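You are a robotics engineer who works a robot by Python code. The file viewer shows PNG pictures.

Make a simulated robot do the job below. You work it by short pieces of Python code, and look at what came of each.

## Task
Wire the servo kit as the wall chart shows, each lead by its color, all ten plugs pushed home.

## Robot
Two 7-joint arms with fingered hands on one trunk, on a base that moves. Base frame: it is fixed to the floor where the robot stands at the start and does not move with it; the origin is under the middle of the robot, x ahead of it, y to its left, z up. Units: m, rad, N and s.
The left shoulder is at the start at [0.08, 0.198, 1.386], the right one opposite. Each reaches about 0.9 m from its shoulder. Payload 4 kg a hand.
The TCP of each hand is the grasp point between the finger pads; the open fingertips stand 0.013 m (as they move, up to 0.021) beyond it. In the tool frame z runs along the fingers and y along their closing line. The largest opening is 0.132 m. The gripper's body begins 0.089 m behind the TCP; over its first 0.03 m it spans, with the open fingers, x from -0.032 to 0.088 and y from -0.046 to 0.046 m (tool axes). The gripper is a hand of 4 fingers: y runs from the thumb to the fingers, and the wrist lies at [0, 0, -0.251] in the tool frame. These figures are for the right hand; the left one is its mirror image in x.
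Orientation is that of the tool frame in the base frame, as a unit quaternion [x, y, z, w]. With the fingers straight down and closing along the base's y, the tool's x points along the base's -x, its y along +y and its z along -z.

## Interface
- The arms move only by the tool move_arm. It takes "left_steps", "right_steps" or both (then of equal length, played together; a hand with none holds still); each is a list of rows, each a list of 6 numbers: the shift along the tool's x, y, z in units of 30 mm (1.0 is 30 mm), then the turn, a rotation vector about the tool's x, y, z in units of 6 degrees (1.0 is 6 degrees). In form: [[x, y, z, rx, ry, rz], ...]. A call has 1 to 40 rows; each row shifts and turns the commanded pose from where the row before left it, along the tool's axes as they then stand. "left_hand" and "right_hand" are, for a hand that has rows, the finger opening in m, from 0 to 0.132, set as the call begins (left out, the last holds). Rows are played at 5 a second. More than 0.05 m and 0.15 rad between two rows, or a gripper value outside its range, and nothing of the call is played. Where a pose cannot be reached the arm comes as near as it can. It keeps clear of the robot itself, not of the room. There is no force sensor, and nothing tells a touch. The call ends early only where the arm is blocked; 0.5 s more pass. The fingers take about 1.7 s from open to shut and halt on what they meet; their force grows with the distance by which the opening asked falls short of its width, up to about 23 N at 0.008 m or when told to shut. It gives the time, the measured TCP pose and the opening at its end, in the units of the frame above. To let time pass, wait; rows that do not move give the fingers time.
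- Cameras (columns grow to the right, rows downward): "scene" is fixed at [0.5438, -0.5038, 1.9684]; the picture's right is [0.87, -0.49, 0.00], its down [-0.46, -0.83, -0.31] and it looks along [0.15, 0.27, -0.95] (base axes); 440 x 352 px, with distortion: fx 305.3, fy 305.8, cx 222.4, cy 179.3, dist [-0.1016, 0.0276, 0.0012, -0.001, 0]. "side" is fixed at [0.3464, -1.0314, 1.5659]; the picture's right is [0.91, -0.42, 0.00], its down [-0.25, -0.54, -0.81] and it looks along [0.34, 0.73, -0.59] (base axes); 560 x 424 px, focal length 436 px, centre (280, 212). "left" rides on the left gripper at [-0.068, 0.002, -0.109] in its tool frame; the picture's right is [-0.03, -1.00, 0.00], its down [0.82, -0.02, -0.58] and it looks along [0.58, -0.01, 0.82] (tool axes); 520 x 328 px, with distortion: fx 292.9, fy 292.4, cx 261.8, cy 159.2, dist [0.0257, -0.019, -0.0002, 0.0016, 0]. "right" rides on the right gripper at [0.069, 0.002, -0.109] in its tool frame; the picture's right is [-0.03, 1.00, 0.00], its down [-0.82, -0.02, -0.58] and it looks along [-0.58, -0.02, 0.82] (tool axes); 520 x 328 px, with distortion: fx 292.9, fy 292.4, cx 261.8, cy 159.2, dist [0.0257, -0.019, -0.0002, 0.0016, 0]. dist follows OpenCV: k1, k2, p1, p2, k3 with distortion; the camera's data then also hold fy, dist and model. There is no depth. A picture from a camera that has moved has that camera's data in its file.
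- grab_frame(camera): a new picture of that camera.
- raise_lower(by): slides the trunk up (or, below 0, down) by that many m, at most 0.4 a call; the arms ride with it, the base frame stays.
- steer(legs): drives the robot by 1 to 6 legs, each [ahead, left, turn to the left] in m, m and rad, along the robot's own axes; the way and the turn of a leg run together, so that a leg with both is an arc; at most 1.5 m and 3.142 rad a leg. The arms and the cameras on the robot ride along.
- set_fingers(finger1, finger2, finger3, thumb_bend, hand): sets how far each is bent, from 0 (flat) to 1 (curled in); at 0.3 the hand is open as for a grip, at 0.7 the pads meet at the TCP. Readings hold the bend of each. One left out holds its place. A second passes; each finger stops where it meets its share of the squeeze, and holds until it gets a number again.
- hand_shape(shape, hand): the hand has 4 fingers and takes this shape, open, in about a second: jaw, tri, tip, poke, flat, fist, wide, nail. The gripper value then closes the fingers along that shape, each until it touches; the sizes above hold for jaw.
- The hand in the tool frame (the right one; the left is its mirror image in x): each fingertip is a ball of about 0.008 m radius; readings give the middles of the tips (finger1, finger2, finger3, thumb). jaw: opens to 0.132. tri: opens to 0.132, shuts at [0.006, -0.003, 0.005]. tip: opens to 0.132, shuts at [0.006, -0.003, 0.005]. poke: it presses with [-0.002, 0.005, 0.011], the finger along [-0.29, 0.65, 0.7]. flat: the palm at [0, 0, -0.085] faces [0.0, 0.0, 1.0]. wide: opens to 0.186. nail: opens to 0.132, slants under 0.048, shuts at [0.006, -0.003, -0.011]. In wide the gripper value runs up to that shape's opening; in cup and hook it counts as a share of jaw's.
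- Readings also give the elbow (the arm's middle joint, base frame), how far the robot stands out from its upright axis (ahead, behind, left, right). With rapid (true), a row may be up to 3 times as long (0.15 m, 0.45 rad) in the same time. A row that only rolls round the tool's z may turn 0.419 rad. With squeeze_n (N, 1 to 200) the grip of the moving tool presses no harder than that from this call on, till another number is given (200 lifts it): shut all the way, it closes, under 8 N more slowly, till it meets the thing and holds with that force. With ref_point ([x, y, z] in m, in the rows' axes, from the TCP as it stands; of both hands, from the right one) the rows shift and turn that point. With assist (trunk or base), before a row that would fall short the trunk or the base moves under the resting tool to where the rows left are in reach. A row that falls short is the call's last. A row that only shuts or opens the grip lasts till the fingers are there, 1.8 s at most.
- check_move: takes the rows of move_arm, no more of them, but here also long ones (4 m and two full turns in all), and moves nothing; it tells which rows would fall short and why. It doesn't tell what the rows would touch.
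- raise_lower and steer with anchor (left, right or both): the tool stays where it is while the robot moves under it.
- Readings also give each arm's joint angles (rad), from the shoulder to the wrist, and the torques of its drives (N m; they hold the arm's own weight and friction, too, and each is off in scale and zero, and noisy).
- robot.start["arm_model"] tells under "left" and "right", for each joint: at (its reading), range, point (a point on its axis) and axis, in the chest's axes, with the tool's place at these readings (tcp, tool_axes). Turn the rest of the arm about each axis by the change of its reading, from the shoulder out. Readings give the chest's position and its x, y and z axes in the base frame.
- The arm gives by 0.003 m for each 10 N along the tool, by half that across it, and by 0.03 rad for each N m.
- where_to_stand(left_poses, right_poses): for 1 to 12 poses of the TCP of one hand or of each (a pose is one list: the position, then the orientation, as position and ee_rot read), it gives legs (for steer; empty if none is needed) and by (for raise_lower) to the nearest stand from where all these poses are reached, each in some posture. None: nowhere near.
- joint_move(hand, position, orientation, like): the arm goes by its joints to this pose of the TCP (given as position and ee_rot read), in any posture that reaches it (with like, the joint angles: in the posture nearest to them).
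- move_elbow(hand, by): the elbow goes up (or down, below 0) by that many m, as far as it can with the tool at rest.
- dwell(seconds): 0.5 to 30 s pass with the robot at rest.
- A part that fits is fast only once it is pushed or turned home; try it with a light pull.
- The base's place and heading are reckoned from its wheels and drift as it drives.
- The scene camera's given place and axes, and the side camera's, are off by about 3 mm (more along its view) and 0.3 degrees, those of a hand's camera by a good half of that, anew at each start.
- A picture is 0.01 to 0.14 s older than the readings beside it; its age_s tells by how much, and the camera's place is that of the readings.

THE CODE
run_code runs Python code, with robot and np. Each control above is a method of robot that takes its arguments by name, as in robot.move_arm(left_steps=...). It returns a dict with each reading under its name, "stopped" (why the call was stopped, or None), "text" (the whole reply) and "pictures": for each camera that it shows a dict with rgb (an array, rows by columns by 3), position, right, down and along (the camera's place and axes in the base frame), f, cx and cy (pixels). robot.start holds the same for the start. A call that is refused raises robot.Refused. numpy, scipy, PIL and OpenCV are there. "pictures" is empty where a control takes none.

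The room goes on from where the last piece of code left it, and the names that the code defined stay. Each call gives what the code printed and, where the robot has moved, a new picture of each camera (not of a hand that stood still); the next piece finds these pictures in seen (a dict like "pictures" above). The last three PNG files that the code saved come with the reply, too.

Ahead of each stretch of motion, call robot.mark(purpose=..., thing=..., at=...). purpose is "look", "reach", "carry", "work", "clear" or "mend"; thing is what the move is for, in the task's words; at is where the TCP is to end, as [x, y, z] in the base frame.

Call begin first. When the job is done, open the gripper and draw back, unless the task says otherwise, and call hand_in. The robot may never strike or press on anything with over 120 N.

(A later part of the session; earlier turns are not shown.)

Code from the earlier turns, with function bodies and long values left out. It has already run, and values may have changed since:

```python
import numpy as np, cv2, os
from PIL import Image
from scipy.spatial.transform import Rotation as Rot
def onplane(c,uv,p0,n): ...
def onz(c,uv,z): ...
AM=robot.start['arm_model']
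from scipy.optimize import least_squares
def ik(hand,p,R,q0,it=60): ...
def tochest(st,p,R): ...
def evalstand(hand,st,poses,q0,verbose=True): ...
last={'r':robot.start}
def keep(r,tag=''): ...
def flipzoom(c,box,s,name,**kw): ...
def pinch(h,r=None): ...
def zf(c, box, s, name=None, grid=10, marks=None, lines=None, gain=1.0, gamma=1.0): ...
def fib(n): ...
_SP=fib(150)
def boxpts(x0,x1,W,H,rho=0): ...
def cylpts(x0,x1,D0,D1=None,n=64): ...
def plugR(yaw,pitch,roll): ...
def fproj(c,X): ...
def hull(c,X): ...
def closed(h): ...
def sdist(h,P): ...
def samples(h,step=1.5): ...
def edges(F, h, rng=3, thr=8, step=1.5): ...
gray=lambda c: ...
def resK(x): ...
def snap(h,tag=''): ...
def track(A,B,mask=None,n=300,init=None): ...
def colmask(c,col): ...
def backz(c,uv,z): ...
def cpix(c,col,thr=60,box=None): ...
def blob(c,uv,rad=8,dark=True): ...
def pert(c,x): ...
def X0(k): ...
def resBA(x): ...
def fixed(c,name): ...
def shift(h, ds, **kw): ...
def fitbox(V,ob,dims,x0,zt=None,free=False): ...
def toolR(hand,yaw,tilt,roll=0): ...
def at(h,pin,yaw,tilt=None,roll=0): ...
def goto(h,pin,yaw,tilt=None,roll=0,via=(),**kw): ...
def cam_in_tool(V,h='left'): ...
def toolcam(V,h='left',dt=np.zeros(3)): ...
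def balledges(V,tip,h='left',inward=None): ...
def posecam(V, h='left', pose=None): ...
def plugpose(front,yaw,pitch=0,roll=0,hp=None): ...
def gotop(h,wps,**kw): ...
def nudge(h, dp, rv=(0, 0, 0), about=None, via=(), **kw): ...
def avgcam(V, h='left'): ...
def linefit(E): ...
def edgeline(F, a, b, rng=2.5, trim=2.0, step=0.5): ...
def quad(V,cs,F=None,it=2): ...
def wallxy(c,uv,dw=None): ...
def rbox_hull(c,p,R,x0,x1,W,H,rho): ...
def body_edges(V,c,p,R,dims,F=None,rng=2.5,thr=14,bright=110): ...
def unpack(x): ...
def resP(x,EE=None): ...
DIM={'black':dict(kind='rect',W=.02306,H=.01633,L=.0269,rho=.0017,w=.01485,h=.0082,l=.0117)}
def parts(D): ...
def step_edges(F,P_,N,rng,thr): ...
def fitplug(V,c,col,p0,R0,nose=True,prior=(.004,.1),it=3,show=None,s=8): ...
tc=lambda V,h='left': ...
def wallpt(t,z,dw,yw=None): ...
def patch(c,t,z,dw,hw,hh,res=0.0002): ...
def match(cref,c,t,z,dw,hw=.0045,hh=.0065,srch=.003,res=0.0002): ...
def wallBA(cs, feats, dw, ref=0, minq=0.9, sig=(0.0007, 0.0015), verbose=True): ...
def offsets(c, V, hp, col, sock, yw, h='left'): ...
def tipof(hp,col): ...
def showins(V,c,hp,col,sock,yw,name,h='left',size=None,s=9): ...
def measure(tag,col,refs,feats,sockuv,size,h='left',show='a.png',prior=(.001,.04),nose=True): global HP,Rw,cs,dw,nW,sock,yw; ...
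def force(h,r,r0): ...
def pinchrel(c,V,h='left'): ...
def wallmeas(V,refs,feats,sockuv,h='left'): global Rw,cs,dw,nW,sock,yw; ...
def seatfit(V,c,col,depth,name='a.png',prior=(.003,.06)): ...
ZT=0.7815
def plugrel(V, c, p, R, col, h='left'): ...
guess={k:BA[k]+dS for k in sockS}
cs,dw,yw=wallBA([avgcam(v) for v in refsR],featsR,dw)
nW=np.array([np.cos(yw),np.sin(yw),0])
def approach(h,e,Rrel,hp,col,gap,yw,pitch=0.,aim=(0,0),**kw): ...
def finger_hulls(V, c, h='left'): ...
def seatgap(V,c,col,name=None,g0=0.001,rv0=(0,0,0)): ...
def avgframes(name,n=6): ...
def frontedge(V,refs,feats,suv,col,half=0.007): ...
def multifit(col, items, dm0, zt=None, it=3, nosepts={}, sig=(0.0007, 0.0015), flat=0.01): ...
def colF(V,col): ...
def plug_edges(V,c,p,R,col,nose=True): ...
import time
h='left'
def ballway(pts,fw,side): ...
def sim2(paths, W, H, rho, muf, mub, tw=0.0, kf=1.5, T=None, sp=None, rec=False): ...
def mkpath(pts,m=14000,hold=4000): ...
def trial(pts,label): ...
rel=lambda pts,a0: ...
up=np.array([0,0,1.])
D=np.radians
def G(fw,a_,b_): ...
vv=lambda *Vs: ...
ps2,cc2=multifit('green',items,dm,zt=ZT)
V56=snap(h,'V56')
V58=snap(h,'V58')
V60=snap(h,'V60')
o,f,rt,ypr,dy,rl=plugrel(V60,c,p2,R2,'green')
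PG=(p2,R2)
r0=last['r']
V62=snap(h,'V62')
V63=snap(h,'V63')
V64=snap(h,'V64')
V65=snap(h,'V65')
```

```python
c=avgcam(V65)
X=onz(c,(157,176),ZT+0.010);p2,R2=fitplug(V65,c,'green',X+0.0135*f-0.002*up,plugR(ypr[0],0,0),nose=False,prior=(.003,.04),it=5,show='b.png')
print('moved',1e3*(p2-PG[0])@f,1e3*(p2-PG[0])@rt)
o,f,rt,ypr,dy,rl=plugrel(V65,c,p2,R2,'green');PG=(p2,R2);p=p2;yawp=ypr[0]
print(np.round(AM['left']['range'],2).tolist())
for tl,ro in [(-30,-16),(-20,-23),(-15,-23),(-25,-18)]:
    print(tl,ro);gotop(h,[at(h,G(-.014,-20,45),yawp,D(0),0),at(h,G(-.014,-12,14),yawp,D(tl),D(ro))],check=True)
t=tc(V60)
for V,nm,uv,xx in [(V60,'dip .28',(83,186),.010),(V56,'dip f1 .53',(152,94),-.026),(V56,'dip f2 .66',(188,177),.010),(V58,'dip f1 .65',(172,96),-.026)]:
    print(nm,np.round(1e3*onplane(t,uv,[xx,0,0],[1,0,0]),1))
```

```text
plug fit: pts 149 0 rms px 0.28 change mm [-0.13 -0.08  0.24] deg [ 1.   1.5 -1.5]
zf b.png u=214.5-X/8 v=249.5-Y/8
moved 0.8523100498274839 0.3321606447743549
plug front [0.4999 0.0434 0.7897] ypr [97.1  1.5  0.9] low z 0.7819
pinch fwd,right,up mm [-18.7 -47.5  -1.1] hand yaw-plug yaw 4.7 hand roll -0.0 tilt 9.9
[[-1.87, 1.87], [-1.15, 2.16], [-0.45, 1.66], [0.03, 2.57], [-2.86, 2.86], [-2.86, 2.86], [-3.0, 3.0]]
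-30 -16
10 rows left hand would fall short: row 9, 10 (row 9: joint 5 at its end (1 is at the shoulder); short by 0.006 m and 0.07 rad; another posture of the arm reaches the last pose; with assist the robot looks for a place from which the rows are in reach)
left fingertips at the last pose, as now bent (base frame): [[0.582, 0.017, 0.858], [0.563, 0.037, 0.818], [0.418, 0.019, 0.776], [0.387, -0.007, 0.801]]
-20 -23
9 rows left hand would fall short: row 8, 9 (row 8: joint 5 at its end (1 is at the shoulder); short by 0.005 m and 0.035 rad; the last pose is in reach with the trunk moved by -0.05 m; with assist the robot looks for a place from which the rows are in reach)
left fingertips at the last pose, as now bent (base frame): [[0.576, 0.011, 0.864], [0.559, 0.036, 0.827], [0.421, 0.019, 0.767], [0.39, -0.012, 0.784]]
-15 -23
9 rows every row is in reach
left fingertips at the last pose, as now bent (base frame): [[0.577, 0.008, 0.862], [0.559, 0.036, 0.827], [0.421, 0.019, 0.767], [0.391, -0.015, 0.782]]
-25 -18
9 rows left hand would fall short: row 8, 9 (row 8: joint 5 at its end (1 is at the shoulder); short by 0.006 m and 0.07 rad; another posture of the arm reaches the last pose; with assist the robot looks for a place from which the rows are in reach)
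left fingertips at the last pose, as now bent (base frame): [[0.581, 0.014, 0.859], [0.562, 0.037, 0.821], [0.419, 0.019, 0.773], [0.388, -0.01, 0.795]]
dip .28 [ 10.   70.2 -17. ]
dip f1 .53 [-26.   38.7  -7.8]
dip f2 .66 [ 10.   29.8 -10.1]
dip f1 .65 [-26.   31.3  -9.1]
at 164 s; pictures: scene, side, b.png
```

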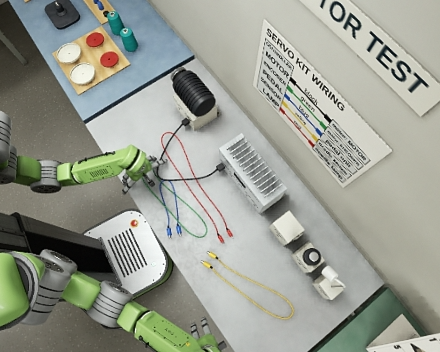

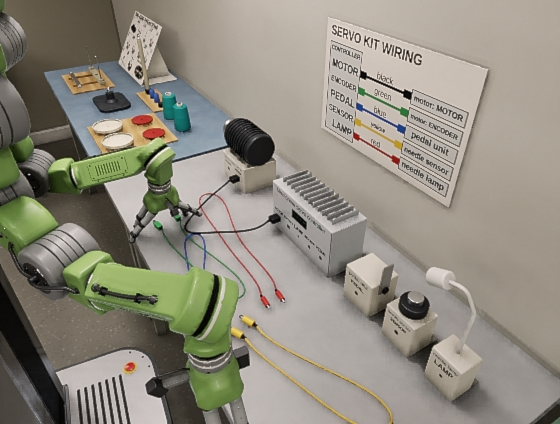

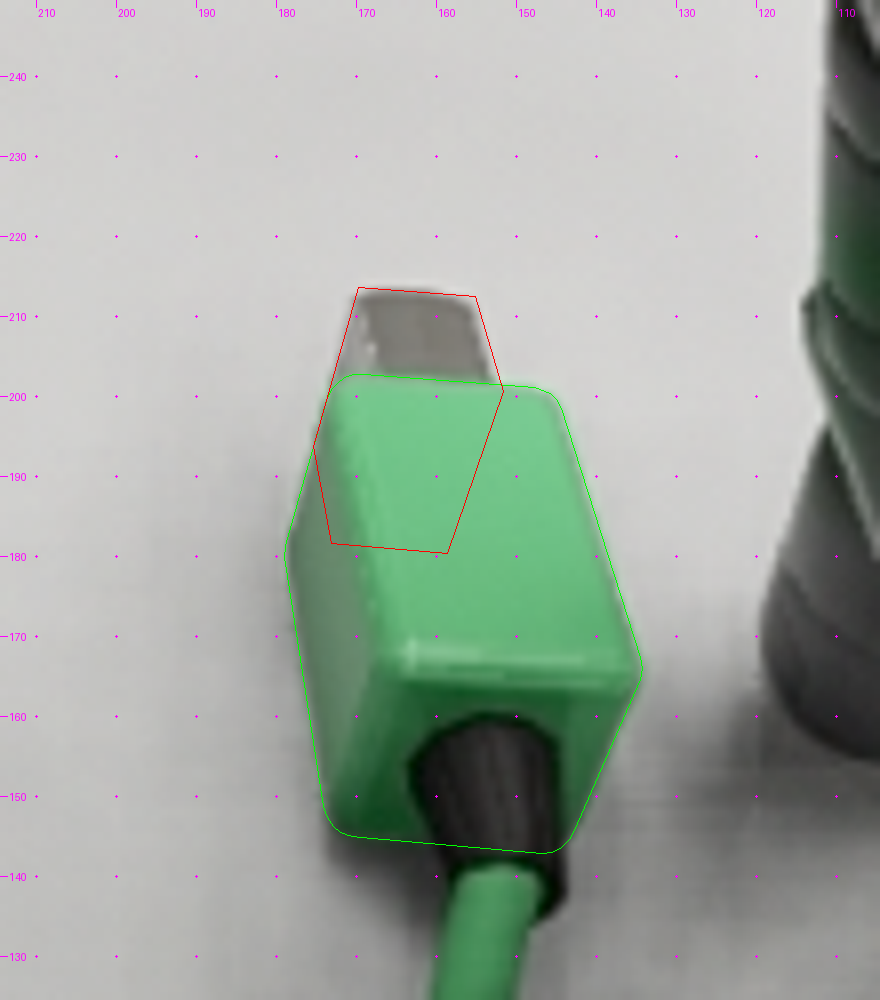

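```python
def sim3(paths,muf,mub,tw,aa,W=14.2,H=15.7,rho=1.0,rec=0,la=45):
    # paths (n,m,3): left tip centre x,z and spacing; blunt tips as rows of small circles, slippery nail at the back rim
    n,m,_=paths.shape;x=np.zeros(n);z=H/2*np.ones(n);a=np.zeros(n);mg=0.4;kb=3.;kf=1.5;hw=W/2-rho;hh=H/2-rho
    s_,c_=np.sin(np.radians(la)),np.cos(np.radians(la));rf=np.maximum(aa-1.5,1.)  # aa: end distance (8 = ball)
    rf=np.where(aa>7.5,8.,rf);rr=np.array([-1,-.5,0,.5,1])[:,None]*(8-rf);ax=(aa-rf)*np.ones((5,1))
    rr=np.vstack([rr,-7.2*np.ones((1,n))]);ax=np.vstack([ax,3.3*np.ones((1,n))]);rad=np.vstack([rf*np.ones((5,1)),np.ones((1,n))]);mu=np.vstack([muf*np.ones((5,1)),.1*np.ones((1,n))])
    ox=ax*s_+rr*c_;oz=-ax*c_+rr*s_;kk=np.vstack([np.where(aa>7.5,.25,1.)*np.ones((5,1)),np.ones((1,n))])*kf
    ox=np.vstack([ox,-ox]);oz=np.vstack([oz,oz]);rad=np.vstack([rad,rad]);mu=np.vstack([mu,mu]);kk=np.vstack([kk,kk]);side=np.r_[np.zeros(6),np.ones(6)][:,None]
    sb=np.zeros((4,n));sf=np.zeros((12,n));cx=np.array([1,1,-1,-1])[:,None];cz=np.array([1,-1,1,-1])[:,None];dx=dz=da=np.zeros(n);pb=paths[:,0];amax=a.copy()
    for i in range(m):
        b=paths[:,i];db=b-pb;pb=b;ca,sa=np.cos(a),np.sin(a)
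        rx=cx*hw*ca+cz*hh*sa;rz=-cx*hw*sa+cz*hh*ca-rho
        N=np.maximum(-(z+rz),0)*kb;sb=np.clip(sb-(dx+da*rz)*kb,-mub*N,mub*N)
        ux,uz=b[:,0]+side*b[:,2]+ox-x,b[:,1]+oz-z;lx=ux*ca-uz*sa;lz=ux*sa+uz*ca
        qx,qz=np.clip(lx,-hw,hw),np.clip(lz,-hh,hh);ex,ez=lx-qx,lz-qz;dd=np.hypot(ex,ez)+1e-9;nx,nz=(ex*ca+ez*sa)/dd,(-ex*sa+ez*ca)/dd
        Nn=np.maximum(rad+rho-dd,0)*kk;px=qx*ca+qz*sa+rho*nx;pz=-qx*sa+qz*ca+rho*nz
        sl=(db[:,0]+side*db[:,2]-dx-da*pz)*nz-(db[:,1]-dz+da*px)*nx;sf=np.clip(sf+sl*kk,-mu*Nn,mu*Nn);fx=-Nn*nx+sf*nz;fz=-Nn*nz-sf*nx
        dx,dz=0.06*(sb.sum(0)+fx.sum(0)),0.06*(N.sum(0)-mg+fz.sum(0));da=0.06/60*((rz*sb-rx*N).sum(0)-tw*mg*a/1.57+(pz*fx-px*fz).sum(0));x=x+dx;z=z+dz;a=a+da
        if rec and i%(m//rec)==0: print(np.round(b[0],1),'x',np.round(x,1),'deg',np.round(np.degrees(a)),'N',np.round(Nn.sum(0),1))
    return x,np.degrees(a)
def mk3(pts,m=14000,hold=1000):
    P_=np.array(pts,float);s=np.r_[0,np.cumsum(np.linalg.norm(np.diff(P_,axis=0),axis=1))];t=np.r_[np.linspace(0,s[-1],m),np.full(hold,s[-1])]
    return np.stack([np.interp(t,s,P_[:,k]) for k in range(3)],1)
A_=[(-17,9,45),(-14,9,45),(-11,12.5,45),(-7.3,16,45),(-2.8,18.5,45),(2,19.5,45),(7,19,45),(4,14,45),(2,9,45),(2,9,29)]
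t0=time.time()
cs_=np.array([(1,1,9,4.5),(.5,1,9,4.5),(1,.6,9,4.5),(.5,.6,9,4.5),(1,1,9,8),(.5,.6,9,8)])
sim3(np.repeat(mk3(A_)[None],len(cs_),0),*cs_.T,rec=22);print(time.time()-t0)
```

```text
[-17.   9.  45.] x [0. 0. 0. 0. 0. 0.] deg [0. 0. 0. 0. 0. 0.] N [0. 0. 0. 0. 0. 0.]
[-14.3   9.   45. ] x [0.1 0.1 0.2 0.2 0.4 0.6] deg [1. 1. 1. 1. 1. 1.] N [0.3 0.3 0.3 0.3 0.7 0.4]
[-12.5  10.8  45. ] x [1.4 1.4 1.5 1.5 2.  2.3] deg [ 9.  9.  8.  8. 10.  8.] N [0.3 0.3 0.2 0.2 0.9 0.3]
[-10.7  12.8  45. ] x [2.6 2.5 2.6 2.6 3.6 3.9] deg [17. 16. 15. 15. 20. 18.] N [0.1 0.2 0.1 0.1 0.9 0.3]
[-8.8 14.6 45. ] x [3.6 3.5 3.6 3.6 5.3 5.7] deg [23. 23. 22. 21. 30. 29.] N [0.1 0.1 0.1 0.1 0.9 0.2]
[-6.7 16.3 45. ] x [4.5 4.4 4.5 4.5 7.1 7.3] deg [28. 28. 27. 27. 41. 38.] N [0.1 0.1 0.1 0.1 0.8 0.3]
[-4.4 17.6 45. ] x [5.5 5.5 5.6 5.6 9.1 9.2] deg [34. 34. 33. 33. 52. 48.] N [0.1 0.1 0.1 0.1 1.  0.5]
[-1.9 18.7 45. ] x [ 6.5  6.5  6.6  6.6 10.9 11.1] deg [40. 40. 39. 39. 62. 59.] N [0.1 0.1 0.1 0.1 1.2 0.8]
[ 0.7 19.2 45. ] x [ 7.8  7.8  7.8  7.8 12.7 12.9] deg [47. 47. 46. 45. 74. 70.] N [0.3 0.3 0.2 0.2 1.7 1.5]
[ 3.3 19.4 45. ] x [ 9.7  9.7  9.7  9.7 14.4 14.6] deg [56. 56. 55. 55. 86. 82.] N [1.9 2.  1.8 1.8 2.  1.9]
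[ 6.  19.1 45. ] x [11.5 11.5 11.5 11.5 15.3 15.8] deg [67. 66. 65. 65. 91. 89.] N [3.7 3.7 3.6 3.7 3.9 3.4]
[ 6.2 17.6 45. ] x [11.5 11.5 11.7 11.7 15.3 15.8] deg [67. 67. 64. 64. 90. 88.] N [7.9 7.9 6.3 6.3 5.9 5.4]
[ 4.8 15.3 45. ] x [11.  11.1 10.7 10.7 15.  15.5] deg [61. 61. 58. 58. 86. 84.] N [10.7 10.4 11.6 11.6  7.8  7.1]
[ 3.6 12.9 45. ] x [10.3 10.4 10.3 10.5 15.3 19.4] deg [54. 55. 53. 54. 87. 89.] N [14.2 13.9 14.5 13.8  7.8  0.1]
[ 2.6 10.4 45. ] x [ 9.8  9.9  9.8 10.  16.1 18.8] deg [47. 48. 45. 47. 92. 84.] N [17.6 17.1 17.8 16.9  4.2  0. ]
[ 2.   9.  43.9] x [ 9.5  9.7  9.5  9.8 16.  18.2] deg [42. 43. 40. 42. 90. 80.] N [19.1 18.5 19.1 18.3  3.5  0.1]
[ 2.   9.  41.2] x [ 9.5  9.7  9.5  9.8 16.  18.2] deg [42. 43. 40. 42. 90. 80.] N [19.1 18.5 19.1 18.3  3.5  0.1]
[ 2.   9.  38.5] x [ 9.5  9.7  9.5  9.8 16.  18.2] deg [42. 43. 40. 42. 90. 80.] N [19.1 18.5 19.1 18.3  3.5  0.1]
[ 2.   9.  35.8] x [ 9.5  9.7  9.5  9.8 16.  18.2] deg [42. 43. 40. 42. 90. 80.] N [19.1 18.5 19.1 18.3  3.5  0.1]
[ 2.   9.  33.2] x [ 9.5  9.7  9.5  9.8 16.  18.2] deg [42. 43. 40. 42. 90. 80.] N [19.1 18.5 19.1 18.3  3.5  0.1]
[ 2.   9.  30.5] x [ 9.5  9.7  9.5  9.8 16.  17.5] deg [42. 43. 40. 42. 90. 80.] N [19.1 18.5 19.1 18.3  3.5  3.1]
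[ 2.  9. 29.] x [ 9.5  9.7  9.5  9.8 15.8 16.7] deg [42. 43. 40. 42. 90. 81.] N [19.1 18.5 19.1 18.3  5.1  5.8]
[ 2.  9. 29.] x [ 9.5  9.7  9.5  9.8 15.8 16.7] deg [42. 43. 40. 42. 90. 81.] N [19.1 18.5 19.1 18.3  5.1  5.8]
2.7756147384643555
at 164 s; pictures: none, as the robot has not moved
```

```python
off=pinch(h)-(p+o[0]*f+o[1]*rt+o[2]*up);bot=p[2]-0.0079;print(off)
robot.mark(purpose='mend',thing='green plug',at=[0.503,0.013,0.79])
gotop(h,[at(h,G(-.018,-45,30)+off,yawp+0.06,D(10)),at(h,G(-.014,-8,36)+off,yawp,D(12))],v=0.02)
r=keep(robot.set_fingers(finger2=0.605,finger3=0.645,hand=h));print(r['left_fingertips'])
gotop(h,[at(h,G(-.014,-2,28)+off,yawp,D(12)),at(h,G(-.014,-1,10)+off,yawp,D(12))],v=0.007)
print(last['r']['left_fingertips'])
V66=snap(h,'V66');c=avgcam(V66)
p2,R2=fitplug(V66,c,'green',*PG,nose=False,prior=(.002,.04),it=4,show='b.png')
o,f,rt,ypr,dy,rl=plugrel(V66,c,p2,R2,'green');PG=(p2,R2)
```

```text
[ 0.0003  0.0004 -0.0001]
left t 165.0 stop None p [0.4965 0.0091 0.8193] err mm [-1.7  0.4 -0.7] rot err [-0.0064  0.0041  0.0082] open 0.1893 q [-0.302, -0.393, 0.721, 1.543, 1.92, 2.546, 2.484] chest z 1.3112
[[-0.018, 0.1027, -0.0141], [0.0171, 0.0369, 0.0096], [0.0186, -0.0326, 0.0107], [-0.0183, -0.1009, -0.015]]
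left t 167.9 stop None p [0.5045 0.0123 0.7938] err mm [-0.1  1.2  0.1] rot err [0.0029 0.0007 0.0039] open 0.1893 q [-0.297, -0.325, 0.604, 1.529, 2.011, 2.419, 2.574] chest z 1.3112
[[-0.018, 0.1027, -0.0141], [0.0179, 0.0256, 0.0048], [0.0183, -0.0179, 0.0052], [-0.0183, -0.1009, -0.015]]
plug fit: pts 145 0 rms px 0.24 change mm [ 2.54 -0.14  0.99] deg [-1.1  1.8  0.7]
zf b.png u=307.5-X/8 v=243.5-Y/8
plug front [0.5024 0.0432 0.7907] ypr [97.8  3.3 -0.1] low z 0.7830
pinch fwd,right,up mm [-12.1  -2.5   1.7] hand yaw-plug yaw -1.0 hand roll -0.0 tilt 12.3
at 168 s; pictures: scene, left, side, b.png
```

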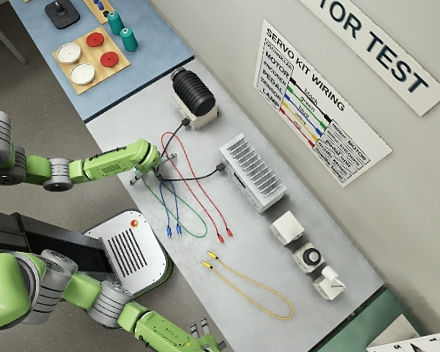

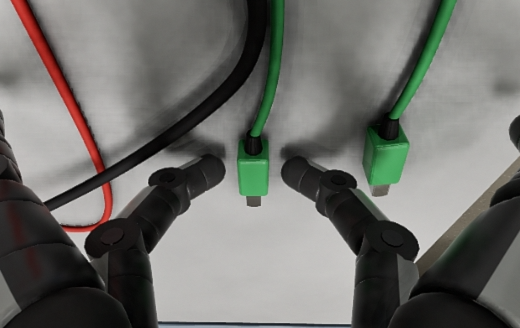

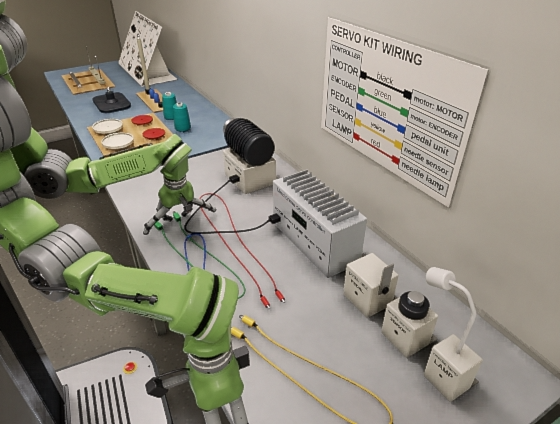

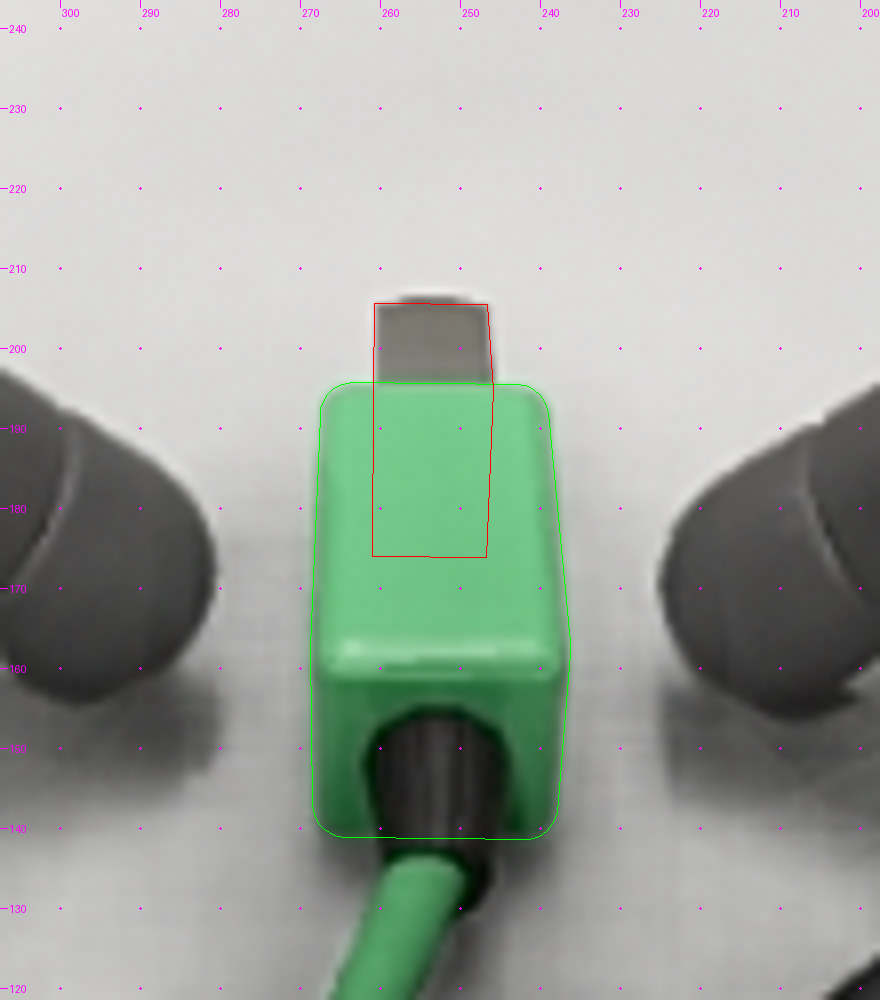

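```python
def fitflat(V,c,col,p0,yaw0,roll=0.,sz=0.001,show=None,it=4,zc=None):
    D_=DIM[col];B,Nn=parts(D_);x=np.r_[p0,yaw0,roll];zc=zc or ZT+D_['H']/2
    mk=lambda x:(x[:3],plugR(x[3],0,x[4]))
    for _ in range(it):
        E,_n=plug_edges(V,c,*mk(x),col,False)
        s=least_squares(lambda x:np.r_[sdist(hull(c,x[:3]+B@mk(x)[1].T),E)/.6,(x[2]-zc)/sz,(x[4]-roll)/(.01 if roll==0 else .2)],x,x_scale=1e-3,loss='soft_l1');x=s.x
    p,R=mk(x);print('flat fit pts',len(E),'rms %.2f'%(0.6*np.sqrt(np.mean(s.fun[:-2]**2))))
    if show:
        u=fproj(c,p+R@[-.008,0,0])[0].astype(int);zf(V,(u[0]-55,u[1]-55,u[0]+55,u[1]+60),7,show,gamma=.7,lines=[closed(hull(c,p+B@R.T)),(closed(hull(c,p+Nn@R.T)),(255,0,0))])
    return p,R
PG=fitflat(V66,c,'green',PG[0],ypr[0]);o,f,rt,ypr,dy,rl=plugrel(V66,c,*PG,'green')
a0=(-20.8,0.5*(1e3*o[2]+7.85+11.2));print(a0)
robot.mark(purpose='work',thing='green plug',at=[0.527,0.015,0.803])
r0=last['r']
shift(h,[q-0.002*f for q in rel([(-14.5,9.3),(-11,13),(-7.3,16.3),(-2.8,18.7),(2,19.7)],a0)],v=0.003)
V67=snap(h,'V67');print(last['r']['left_fingertips'][1:3],force(h,last['r'],r0))
zf(V67,(190,110,330,220),7,'a.png',gamma=.7)
```

```text
flat fit pts 147 rms 0.31
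plug front [0.5023 0.0439 0.7907] ypr [97.8 -0.  -0. ] low z 0.7828
pinch fwd,right,up mm [-12.8  -2.6   1.7] hand yaw-plug yaw -1.0 hand roll -0.0 tilt 12.3
(-20.8, np.float64(10.377813175393706))
left t 170.2 stop None p [0.5255 0.0134 0.8024] err mm [-2.   1.2 -0.6] rot err [0.0029 0.0007 0.0039] open 0.1893 q [-0.274, -0.264, 0.62, 1.471, 1.99, 2.445, 2.531] chest z 1.3112
pinch [0.5233 0.0319 0.8014]
[[0.0179, 0.0256, 0.0048], [0.0183, -0.0179, 0.0052]] [-0.4  0.2  1.4]
zf a.png u=329.5-X/7 v=219.5-Y/7
at 170 s; pictures: scene, left, side, a.png
```

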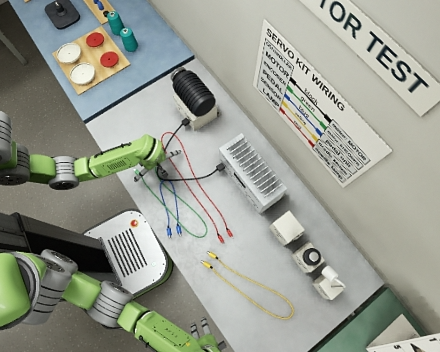

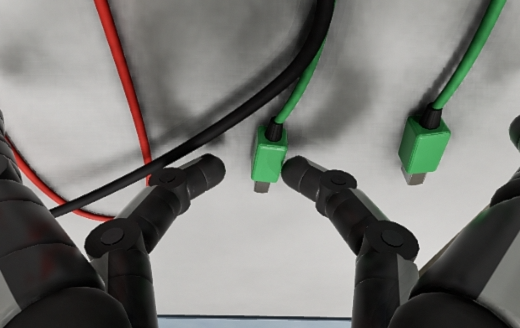

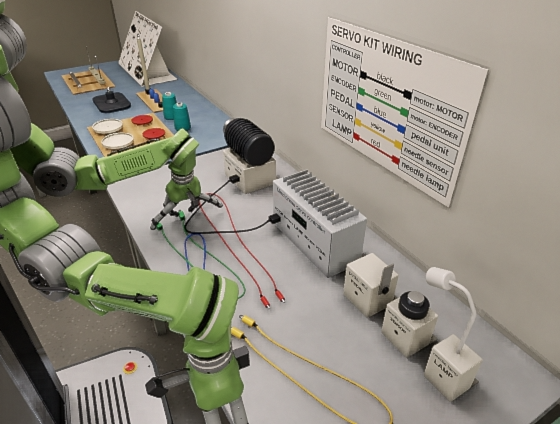

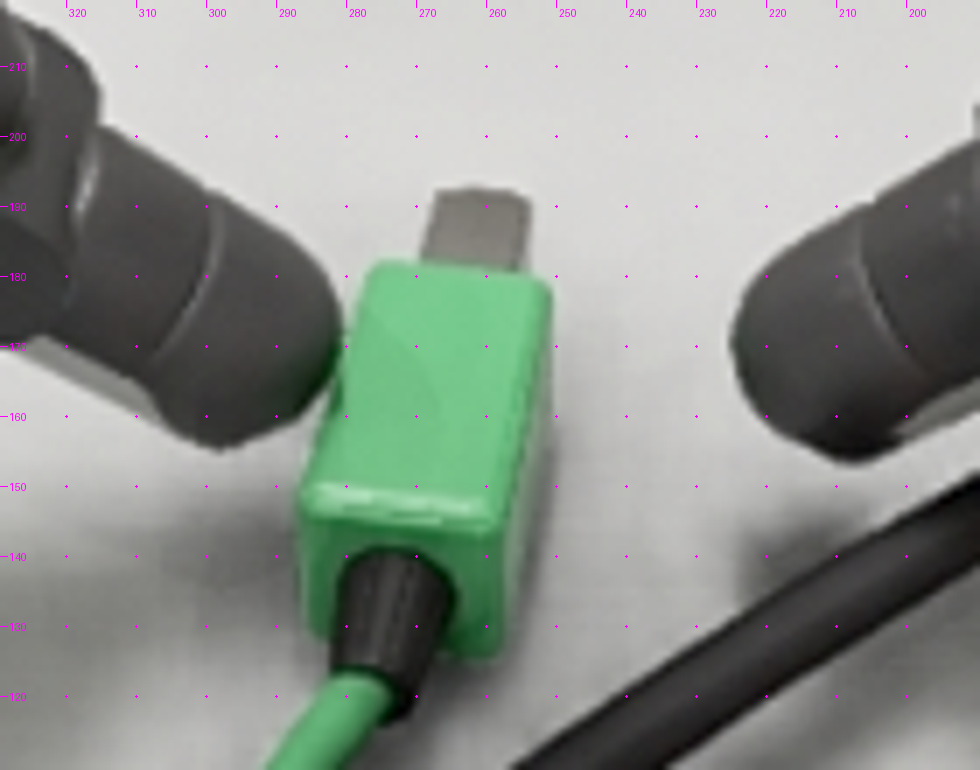

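```python
c=avgcam(V67)
X=onz(c,(268,158),ZT+0.010);PG=fitflat(V67,c,'green',X+0.0135*f-0.002*up,ypr[0]-0.12,show='b.png');o,f,rt,ypr,dy,rl=plugrel(V67,c,*PG,'green')
def pose7(p,R): return list(np.round(p,4))+list(np.round(Rot.from_matrix(R).as_quat(),4))
sk=dict(guess);sk['mL']=np.array([0.721,0.181,0.8235])
RP=[at('right',PG[0]-0.016*f,ypr[0],D(15)),at('right',sk['cENC']-0.07*nW,yw,D(20),D(81)),at('right',sk['cENC']-0.02*nW,yw,D(20),D(81))]
fN=np.array([np.cos(ps2[1,3]),np.sin(ps2[1,3]),0])
LP=[at('left',ps2[1,:3]-0.016*fN,ps2[1,3],D(15)),at('left',sk['mL']-0.07*nW,yw,D(20),D(-81)),at('left',sk['mL']-0.02*nW,yw,D(20),D(-81))]
for a in (dict(right_poses=[pose7(*q) for q in RP]),dict(left_poses=[pose7(*q) for q in LP]),dict(left_poses=[pose7(*q) for q in LP],right_poses=[pose7(*q) for q in RP])):
    print(robot.where_to_stand(**a)['text'])
st=(0.1126,-0.1422,0.0014,1.3112)
print('right');_=evalstand('right',st,[(str(i),*q) for i,q in enumerate(RP)],last['r']['right_joint angles'])
print('left');_=evalstand('left',st,[(str(i),*q) for i,q in enumerate(LP)],last['r']['left_joint angles'])
print(np.round(AM['right']['range'],2).tolist())
```

```text
flat fit pts 115 rms 0.67
zf b.png u=321.5-X/7 v=221.5-Y/7
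plug front [0.5181 0.0459 0.7896] ypr [91.   0.   2.7] low z 0.7815
pinch fwd,right,up mm [-13.8   5.1  11.9] hand yaw-plug yaw 5.9 hand roll -0.0 tilt 12.3
legs: []
by: -0.3
legs: [[0.075, 0.15, 0.0]]
by: -0.1
legs: [[0.15, 0.075, 0.0]]
by: -0.1
right
  0      [-0.71  0.19  0.2   1.39  2.7   1.96  0.08] err 0.000 marg 0.16 sv 0.129 elbow z 1.01
  1      [ 0.4   0.38 -0.13  1.22  2.86  2.14  0.66] err 0.368 marg 0.00 sv 0.096 elbow z 1.00
  2      [ 0.36  0.61 -0.15  0.92  2.86  2.05  0.62] err 0.387 marg 0.00 sv 0.063 elbow z 1.04
left
  0      [-0.42 -0.33  0.46  1.69  1.83  2.64  2.69] err 0.000 marg 0.22 sv 0.067 elbow z 0.99
  1      [ 0.87  0.69 -0.19  0.63  2.86  2.37  0.12] err 0.249 marg 0.00 sv 0.029 elbow z 1.05
  2      [ 0.82  0.86 -0.2   0.43  2.86  2.24  0.16] err 0.288 marg 0.00 sv 0.010 elbow z 1.09
[[-1.87, 1.87], [-1.15, 2.16], [-0.45, 1.66], [0.03, 2.57], [-2.86, 2.86], [-2.86, 2.86], [-3.0, 3.0]]
at 170 s; pictures: scene, side, b.png
```

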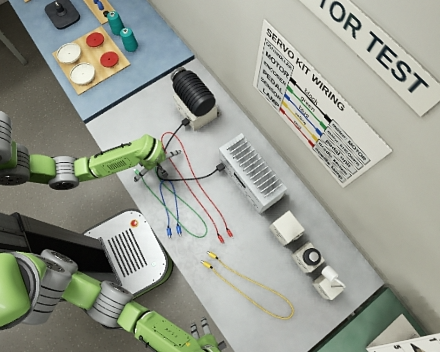

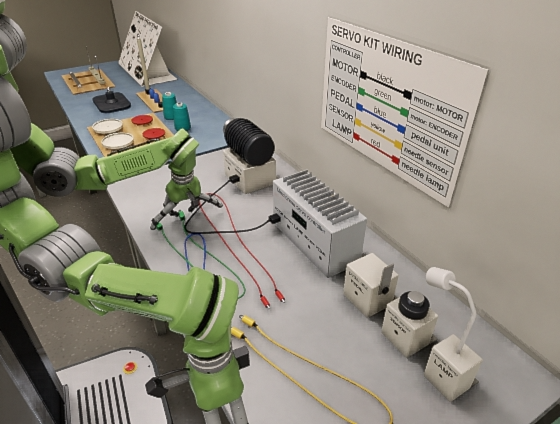

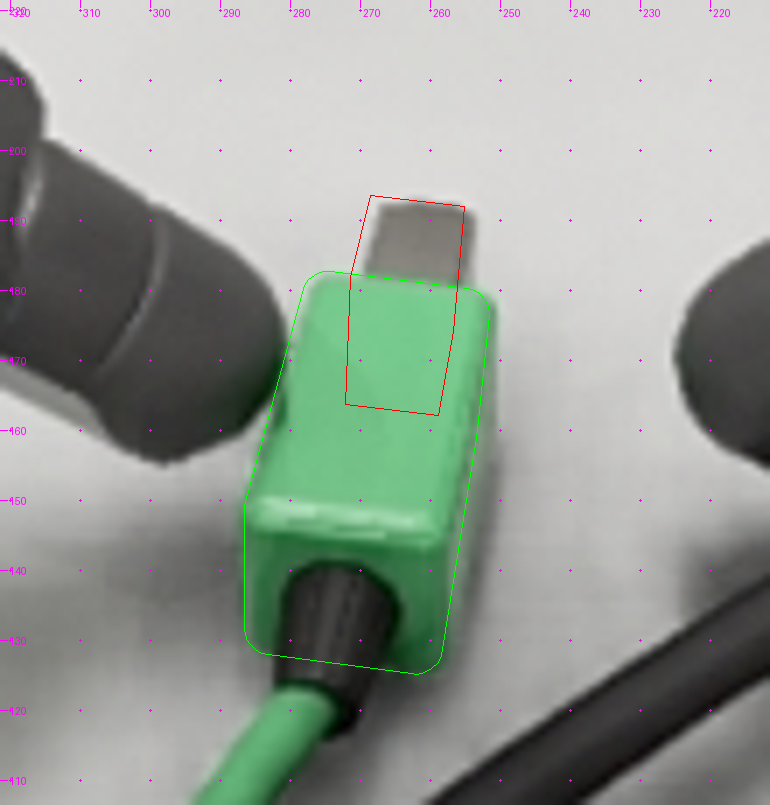

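```python
rng=np.random.default_rng(0)
def iks(hand,st,p,R,n=40):
    rg=np.array(AM[hand]['range']);out=[];pc,Rc=tochest(st,p,R)
    for _ in range(n):
        q,e,m,s,P_=ik(hand,pc,Rc,rng.uniform(rg[:,0],rg[:,1]),it=70)
        if e<0.002 and not any(np.abs(q-u[0]).max()<0.6 for u in out): out.append((q,m,s,P_))
    return sorted(out,key=lambda u:-u[1])
def showiks(hand,st,poses):
    for i,(p_,R_) in enumerate(poses):
        for q,m,s,P_ in iks(hand,st,p_,R_)[:4]: print(' ',i,np.round(q,2),'marg %.2f sv %.3f'%(m,s),'elbow',np.round(P_[3]+[st[0],st[1],st[3]],2),'wrist',np.round(P_[5]+[st[0],st[1],st[3]],2))
for k in ('point','axis','at'): print(k,np.round(AM['left'][k],3).tolist())
print('left');showiks('left',(0.15,0.0,0,1.25),[LP[0],LP[2]])
print('right');showiks('right',(0.15,-0.14,0,1.25),[RP[0],RP[2]])
```

```text
point [[0.078, 0.199, 0.1], [0.078, 0.199, 0.0], [0.04, 0.211, -0.163], [0.176, 0.167, -0.258], [0.274, 0.136, -0.244], [0.449, 0.08, -0.146], [0.449, 0.08, -0.216]]
axis [[-0.002, 0.001, 1.0], [-0.305, -0.952, 0.0], [-0.305, -0.952, 0.0], [-0.305, -0.952, 0.0], [-0.84, 0.269, -0.471], [-0.718, 0.488, 0.497], [-0.003, 0.002, 1.0]]
at [-0.31, -0.243, 1.016, 1.286, 1.858, 2.848, -2.544]
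left
  0 [-0.83 -0.63  1.5   0.8   0.85 -2.48  2.08] marg 0.15 sv 0.097 elbow [0.26 0.16 1.03] wrist [ 0.47 -0.07  1.03]
  0 [-0.83 -0.66  1.59  0.7   2.12  2.4  -2.94] marg 0.06 sv 0.096 elbow [0.26 0.16 1.05] wrist [ 0.47 -0.07  1.03]
  1 [ 0.53 -0.12  0.76  0.69  2.04 -1.93 -1.25] marg 0.65 sv 0.094 elbow [0.32 0.25 0.97] wrist [0.57 0.4  0.86]
  1 [ 0.53  0.11  0.14  1.21  2.06 -1.96 -1.1 ] marg 0.59 sv 0.105 elbow [0.31 0.25 0.93] wrist [0.57 0.4  0.86]
  1 [ 0.53 -0.13  0.76  0.69 -2.35  1.93  0.64] marg 0.51 sv 0.087 elbow [0.32 0.25 0.97] wrist [0.57 0.4  0.86]
right
  0 [-0.77 -0.06  0.61  1.39  0.96 -2.18 -1.57] marg 0.68 sv 0.113 elbow [ 0.31 -0.26  0.96] wrist [ 0.52 -0.05  1.03]
  0 [-0.77 -0.09  0.66  1.35  2.58  2.16  0.05] marg 0.28 sv 0.115 elbow [ 0.31 -0.26  0.96] wrist [ 0.52 -0.05  1.03]
  1 [ 0.22  0.24  0.36  0.73  2.01 -1.84 -1.28] marg 0.69 sv 0.077 elbow [ 0.39 -0.37  0.97] wrist [ 0.67 -0.43  0.86]
  1 [ 0.22  0.28  0.23  0.84 -2.29  1.84  0.72] marg 0.57 sv 0.075 elbow [ 0.39 -0.37  0.96] wrist [ 0.67 -0.43  0.86]
at 170 s; pictures: none, as the robot has not moved
```

```python
p=PG[0];yawp=ypr[0];off=pinch(h)-(p+o[0]*f+o[1]*rt+o[2]*up);bot=p[2]-0.0079;print(off)
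robot.mark(purpose='mend',thing='green plug',at=[0.575,0.013,0.81])
gotop(h,[at(h,G(-.014,3,32)+off,yawp+0.08,D(12)),at(h,G(-.014,30,48)+off,yawp+0.04,D(10))],v=0.02)
r=keep(robot.set_fingers(finger2=0.25,finger3=0.35,hand=h));print(r['left_fingertips'])
gotop(h,[at(h,G(-.014,58,28)+off,yawp+0.04,D(10))],v=0.012)
print(last['r']['left_fingertips'])
V68=snap(h,'V68');zf(V68,(0,0,520,328),2,'a.png',grid=50)
```

```text
[-0.0001 -0.0003 -0.0001]
left t 171.7 stop None p [0.5502 0.0155 0.833 ] err mm [-1.   3.1  1. ] rot err [0.0026 0.0028 0.0042] open 0.1893 q [-0.23, -0.232, 0.709, 1.422, 1.957, 2.529, 2.358] chest z 1.3112
[[-0.018, 0.1027, -0.0141], [0.0172, 0.065, 0.0066], [0.0176, -0.0626, 0.0062], [-0.0183, -0.1009, -0.015]]
left t 174.4 stop None p [0.577  0.0138 0.8109] err mm [-1.2  1.2 -0.4] rot err [-0.0006  0.0019  0.0056] open 0.1893 q [-0.215, -0.103, 0.581, 1.36, 2.059, 2.398, 2.454] chest z 1.3112
[[-0.018, 0.1027, -0.0141], [0.018, 0.0801, 0.0027], [0.0183, -0.0656, 0.0044], [-0.0183, -0.1009, -0.015]]
zf a.png u=519.5-X/2 v=327.5-Y/2
at 174 s; pictures: scene, left, side, a.png
```

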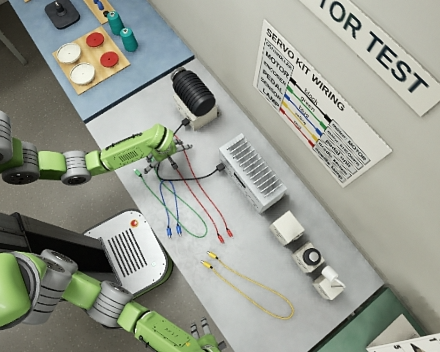

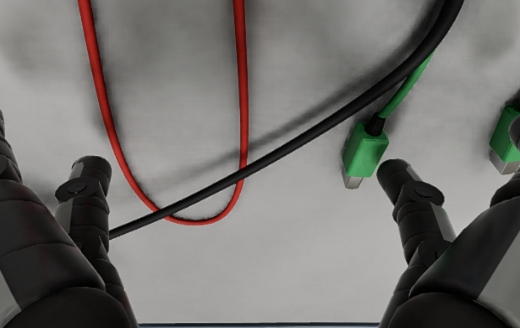

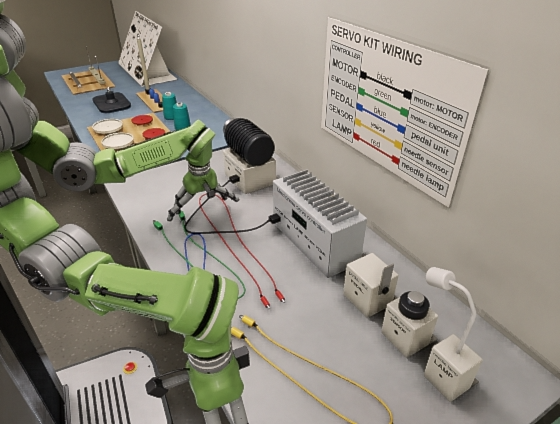

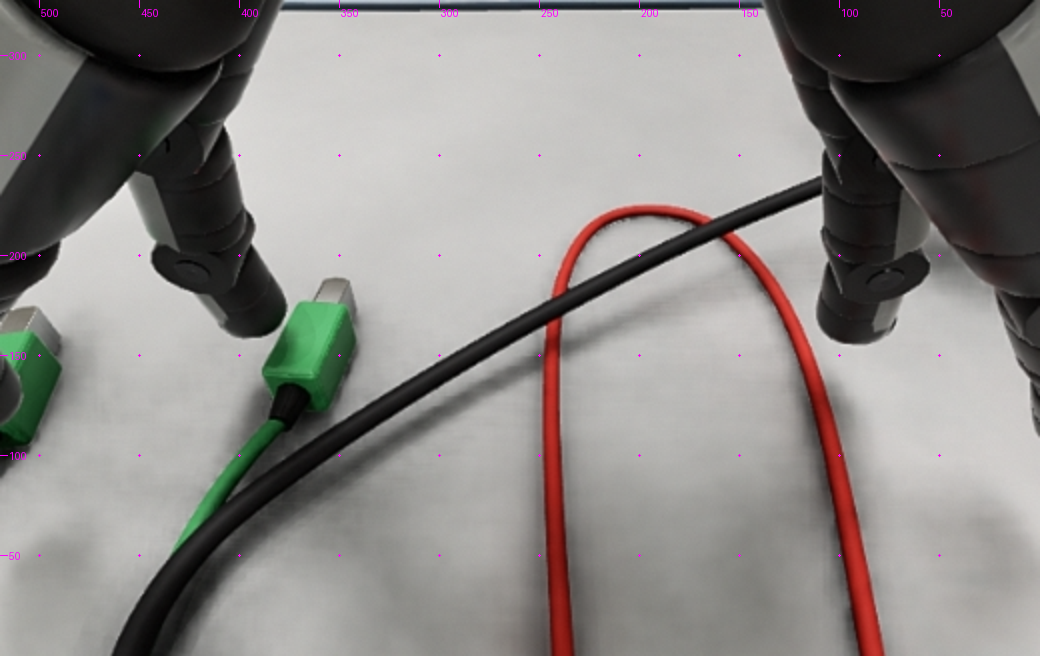

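```python
c=avgcam(V68)
X=onz(c,(365,150),ZT+0.010);PG=fitflat(V68,c,'green',X+0.0135*f-0.002*up,yawp,show='b.png',it=6);o,f,rt,ypr,dy,rl=plugrel(V68,c,*PG,'green')
t=tc(V68);tp=np.array([0.018,-0.0656,0.0044])
zf(V68,(330,110,440,220),7,'a.png',gamma=.7,lines=[closed(hull(t,tp+0.008*_SP))])
print('dip',np.round(1e3*onplane(t,(424,193),[.010,0,0],[1,0,0]),1))
print('tip fwd,right,up',1e3*o[0]-65.6*np.sin(dy),1e3*o[1]-65.6*np.cos(dy),1e3*o[2]+7.85+65.6*np.sin(rl)+0.6)
```

```text
flat fit pts 130 rms 0.32
zf b.png u=413.5-X/7 v=216.5-Y/7
plug front [0.5198 0.045  0.7895] ypr [89.   0.  -0.9] low z 0.7816
pinch fwd,right,up mm [-11.8  55.9  19.3] hand yaw-plug yaw 4.3 hand roll -0.0 tilt 9.8
zf a.png u=439.5-X/7 v=219.5-Y/7
dip [ 10.  -67.  -17.4]
tip fwd,right,up -16.77236651751161 -9.554747221327531 27.70100257846201
at 174 s; pictures: b.png, a.png
```

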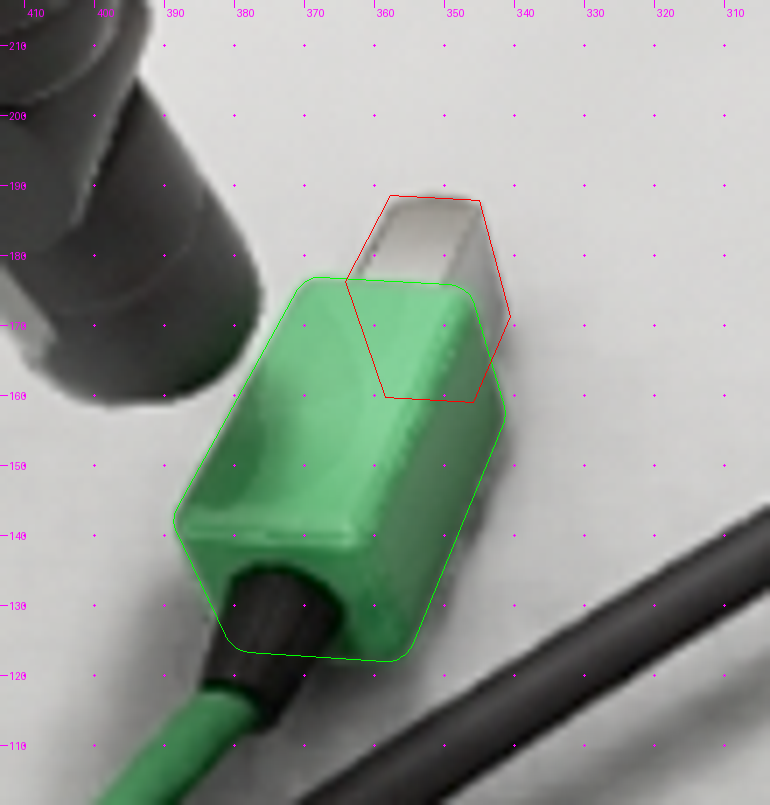

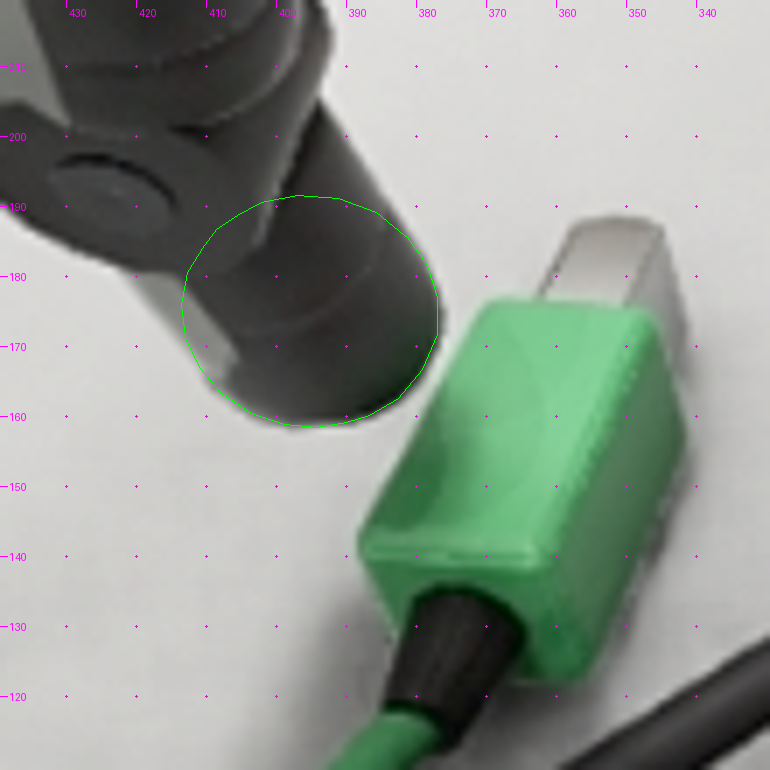

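```python
robot.mark(purpose='work',thing='green plug',at=[0.56,0.015,0.795])
r0=last['r']
shift(h,[q+0.003*f for q in rel([(-5,25),(-5,18.3)],(-9.5,27.7))],v=0.004)
V69=snap(h,'V69');print(last['r']['left_fingertips'][2],force(h,last['r'],r0))
zf(V69,(330,110,440,220),6,'a.png',gamma=.7)
```

```text
left t 176.1 stop None p [0.5815 0.0167 0.8028] err mm [-1.2  1.2  0.9] rot err [0.0035 0.0065 0.0031] open 0.1893 q [-0.206, -0.073, 0.55, 1.34, 2.084, 2.363, 2.471] chest z 1.3113
pinch [0.5805 0.0353 0.801 ]
[0.0183, -0.0656, 0.0044] [-0.7  0.1 -2.8]
zf a.png u=439.5-X/6 v=219.5-Y/6
at 176 s; pictures: scene, left, side, a.png
```

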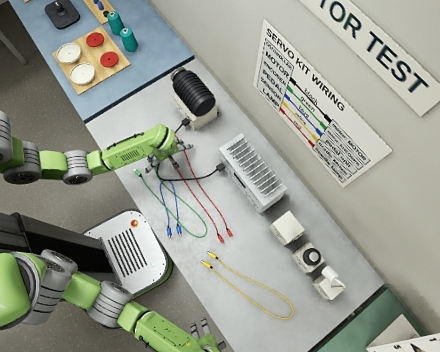

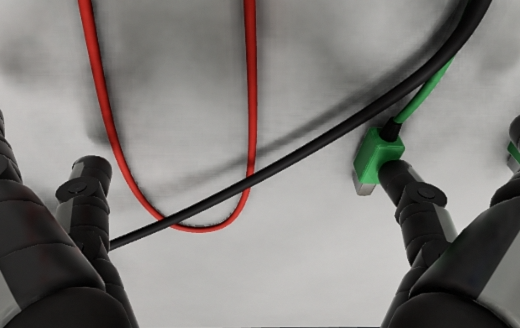

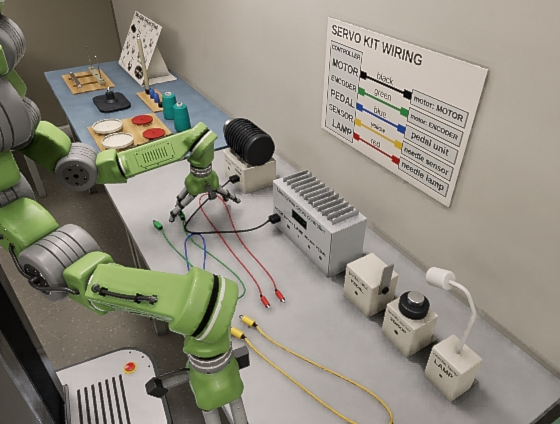

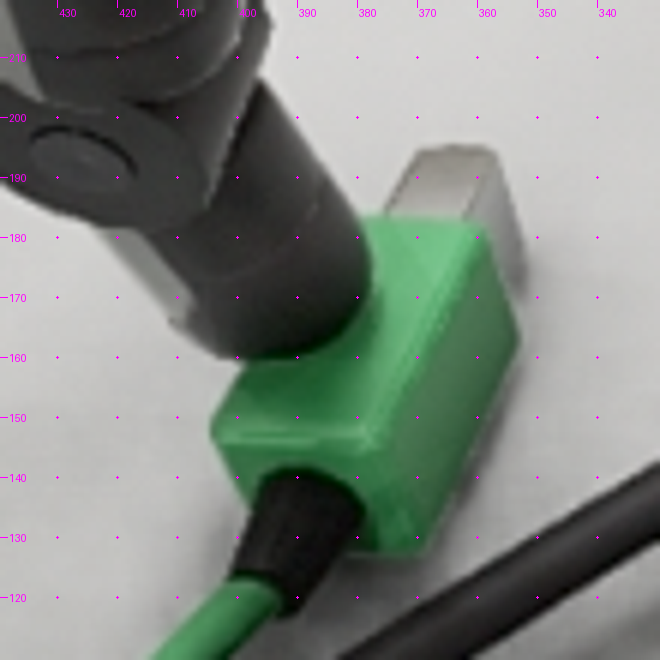

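```python
def leanfit(V,p0,yaw0,phi,sg):
    c=avgcam(V);piv=p0+sg*0.0071*rt-0.00785*up;best=None
    for ph in phi:
        Rr=Rot.from_rotvec(sg*D(ph)*f).as_matrix();pp=piv+Rr@(p0-piv)
        B,_=parts(DIM['green']);E,_n=plug_edges(V,c,pp,plugR(yaw0,0,sg*D(ph)),'green',False)
        if len(E)>20:
            sc=np.sum(np.abs(sdist(hull(c,pp+B@plugR(yaw0,0,sg*D(ph)).T),E))<1.2)
            if best is None or sc>best[0]:best=(sc,ph,pp)
    return fitflat(V,c,'green',best[2],yaw0,roll=sg*D(best[1]+.01),zc=best[2][2],sz=.0015)
shift(h,rel([(-8,17.4),(-14,16.7)],(-5,18.3)),v=0.003)
V70=snap(h,'V70');print(last['r']['left_fingertips'][2],force(h,last['r'],r0))
shift(h,rel([(-18,15.5)],(-14,16.7)),v=0.003)
V71=snap(h,'V71');print(last['r']['left_fingertips'][2],force(h,last['r'],r0))
Image.fromarray(np.hstack([np.array(zf(V,(325,110,425,220),6,None,gamma=.7)) for V in (V70,V71)])).save('a.png')
for V in (V70,V71):
    pp,RR=leanfit(V,PG[0],ypr[0],range(0,95,5),-1);print(np.round(1e3*np.array([(pp-PG[0])@f,(pp-PG[0])@rt,pp[2]-ZT]),1),np.round(np.degrees(Rot.from_matrix(RR).as_euler('ZYX')),1))
```

```text
left t 177.8 stop None p [0.572  0.0179 0.8012] err mm [-1.7  2.3  0.9] rot err [-0.0006  0.0077  0.0047] open 0.1893 q [-0.209, -0.106, 0.557, 1.368, 2.08, 2.37, 2.471] chest z 1.3113
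pinch [0.5709 0.0365 0.7993]
[0.0179, -0.0697, 0.0043] [ 1.4  0.7 -4.5]
left t 178.9 stop None p [0.5685 0.0172 0.7994] err mm [-1.2  1.5  0.3] rot err [0.0021 0.0108 0.0021] open 0.1893 q [-0.213, -0.115, 0.557, 1.374, 2.077, 2.374, 2.471] chest z 1.3112
pinch [0.5675 0.0358 0.7976]
[0.0173, -0.0677, 0.0054] [ 1.7 -0.5 -3.4]
zf None u=424.5-X/6 v=219.5-Y/6
zf None u=424.5-X/6 v=219.5-Y/6
flat fit pts 124 rms 0.52
[ 1.  -7.3  9.7] [ 88.9   0.  -48.8]
flat fit pts 120 rms 0.50
[ 1.4 -9.  10. ] [ 88.9   0.  -52.8]
at 179 s; pictures: scene, left, side, a.png
```

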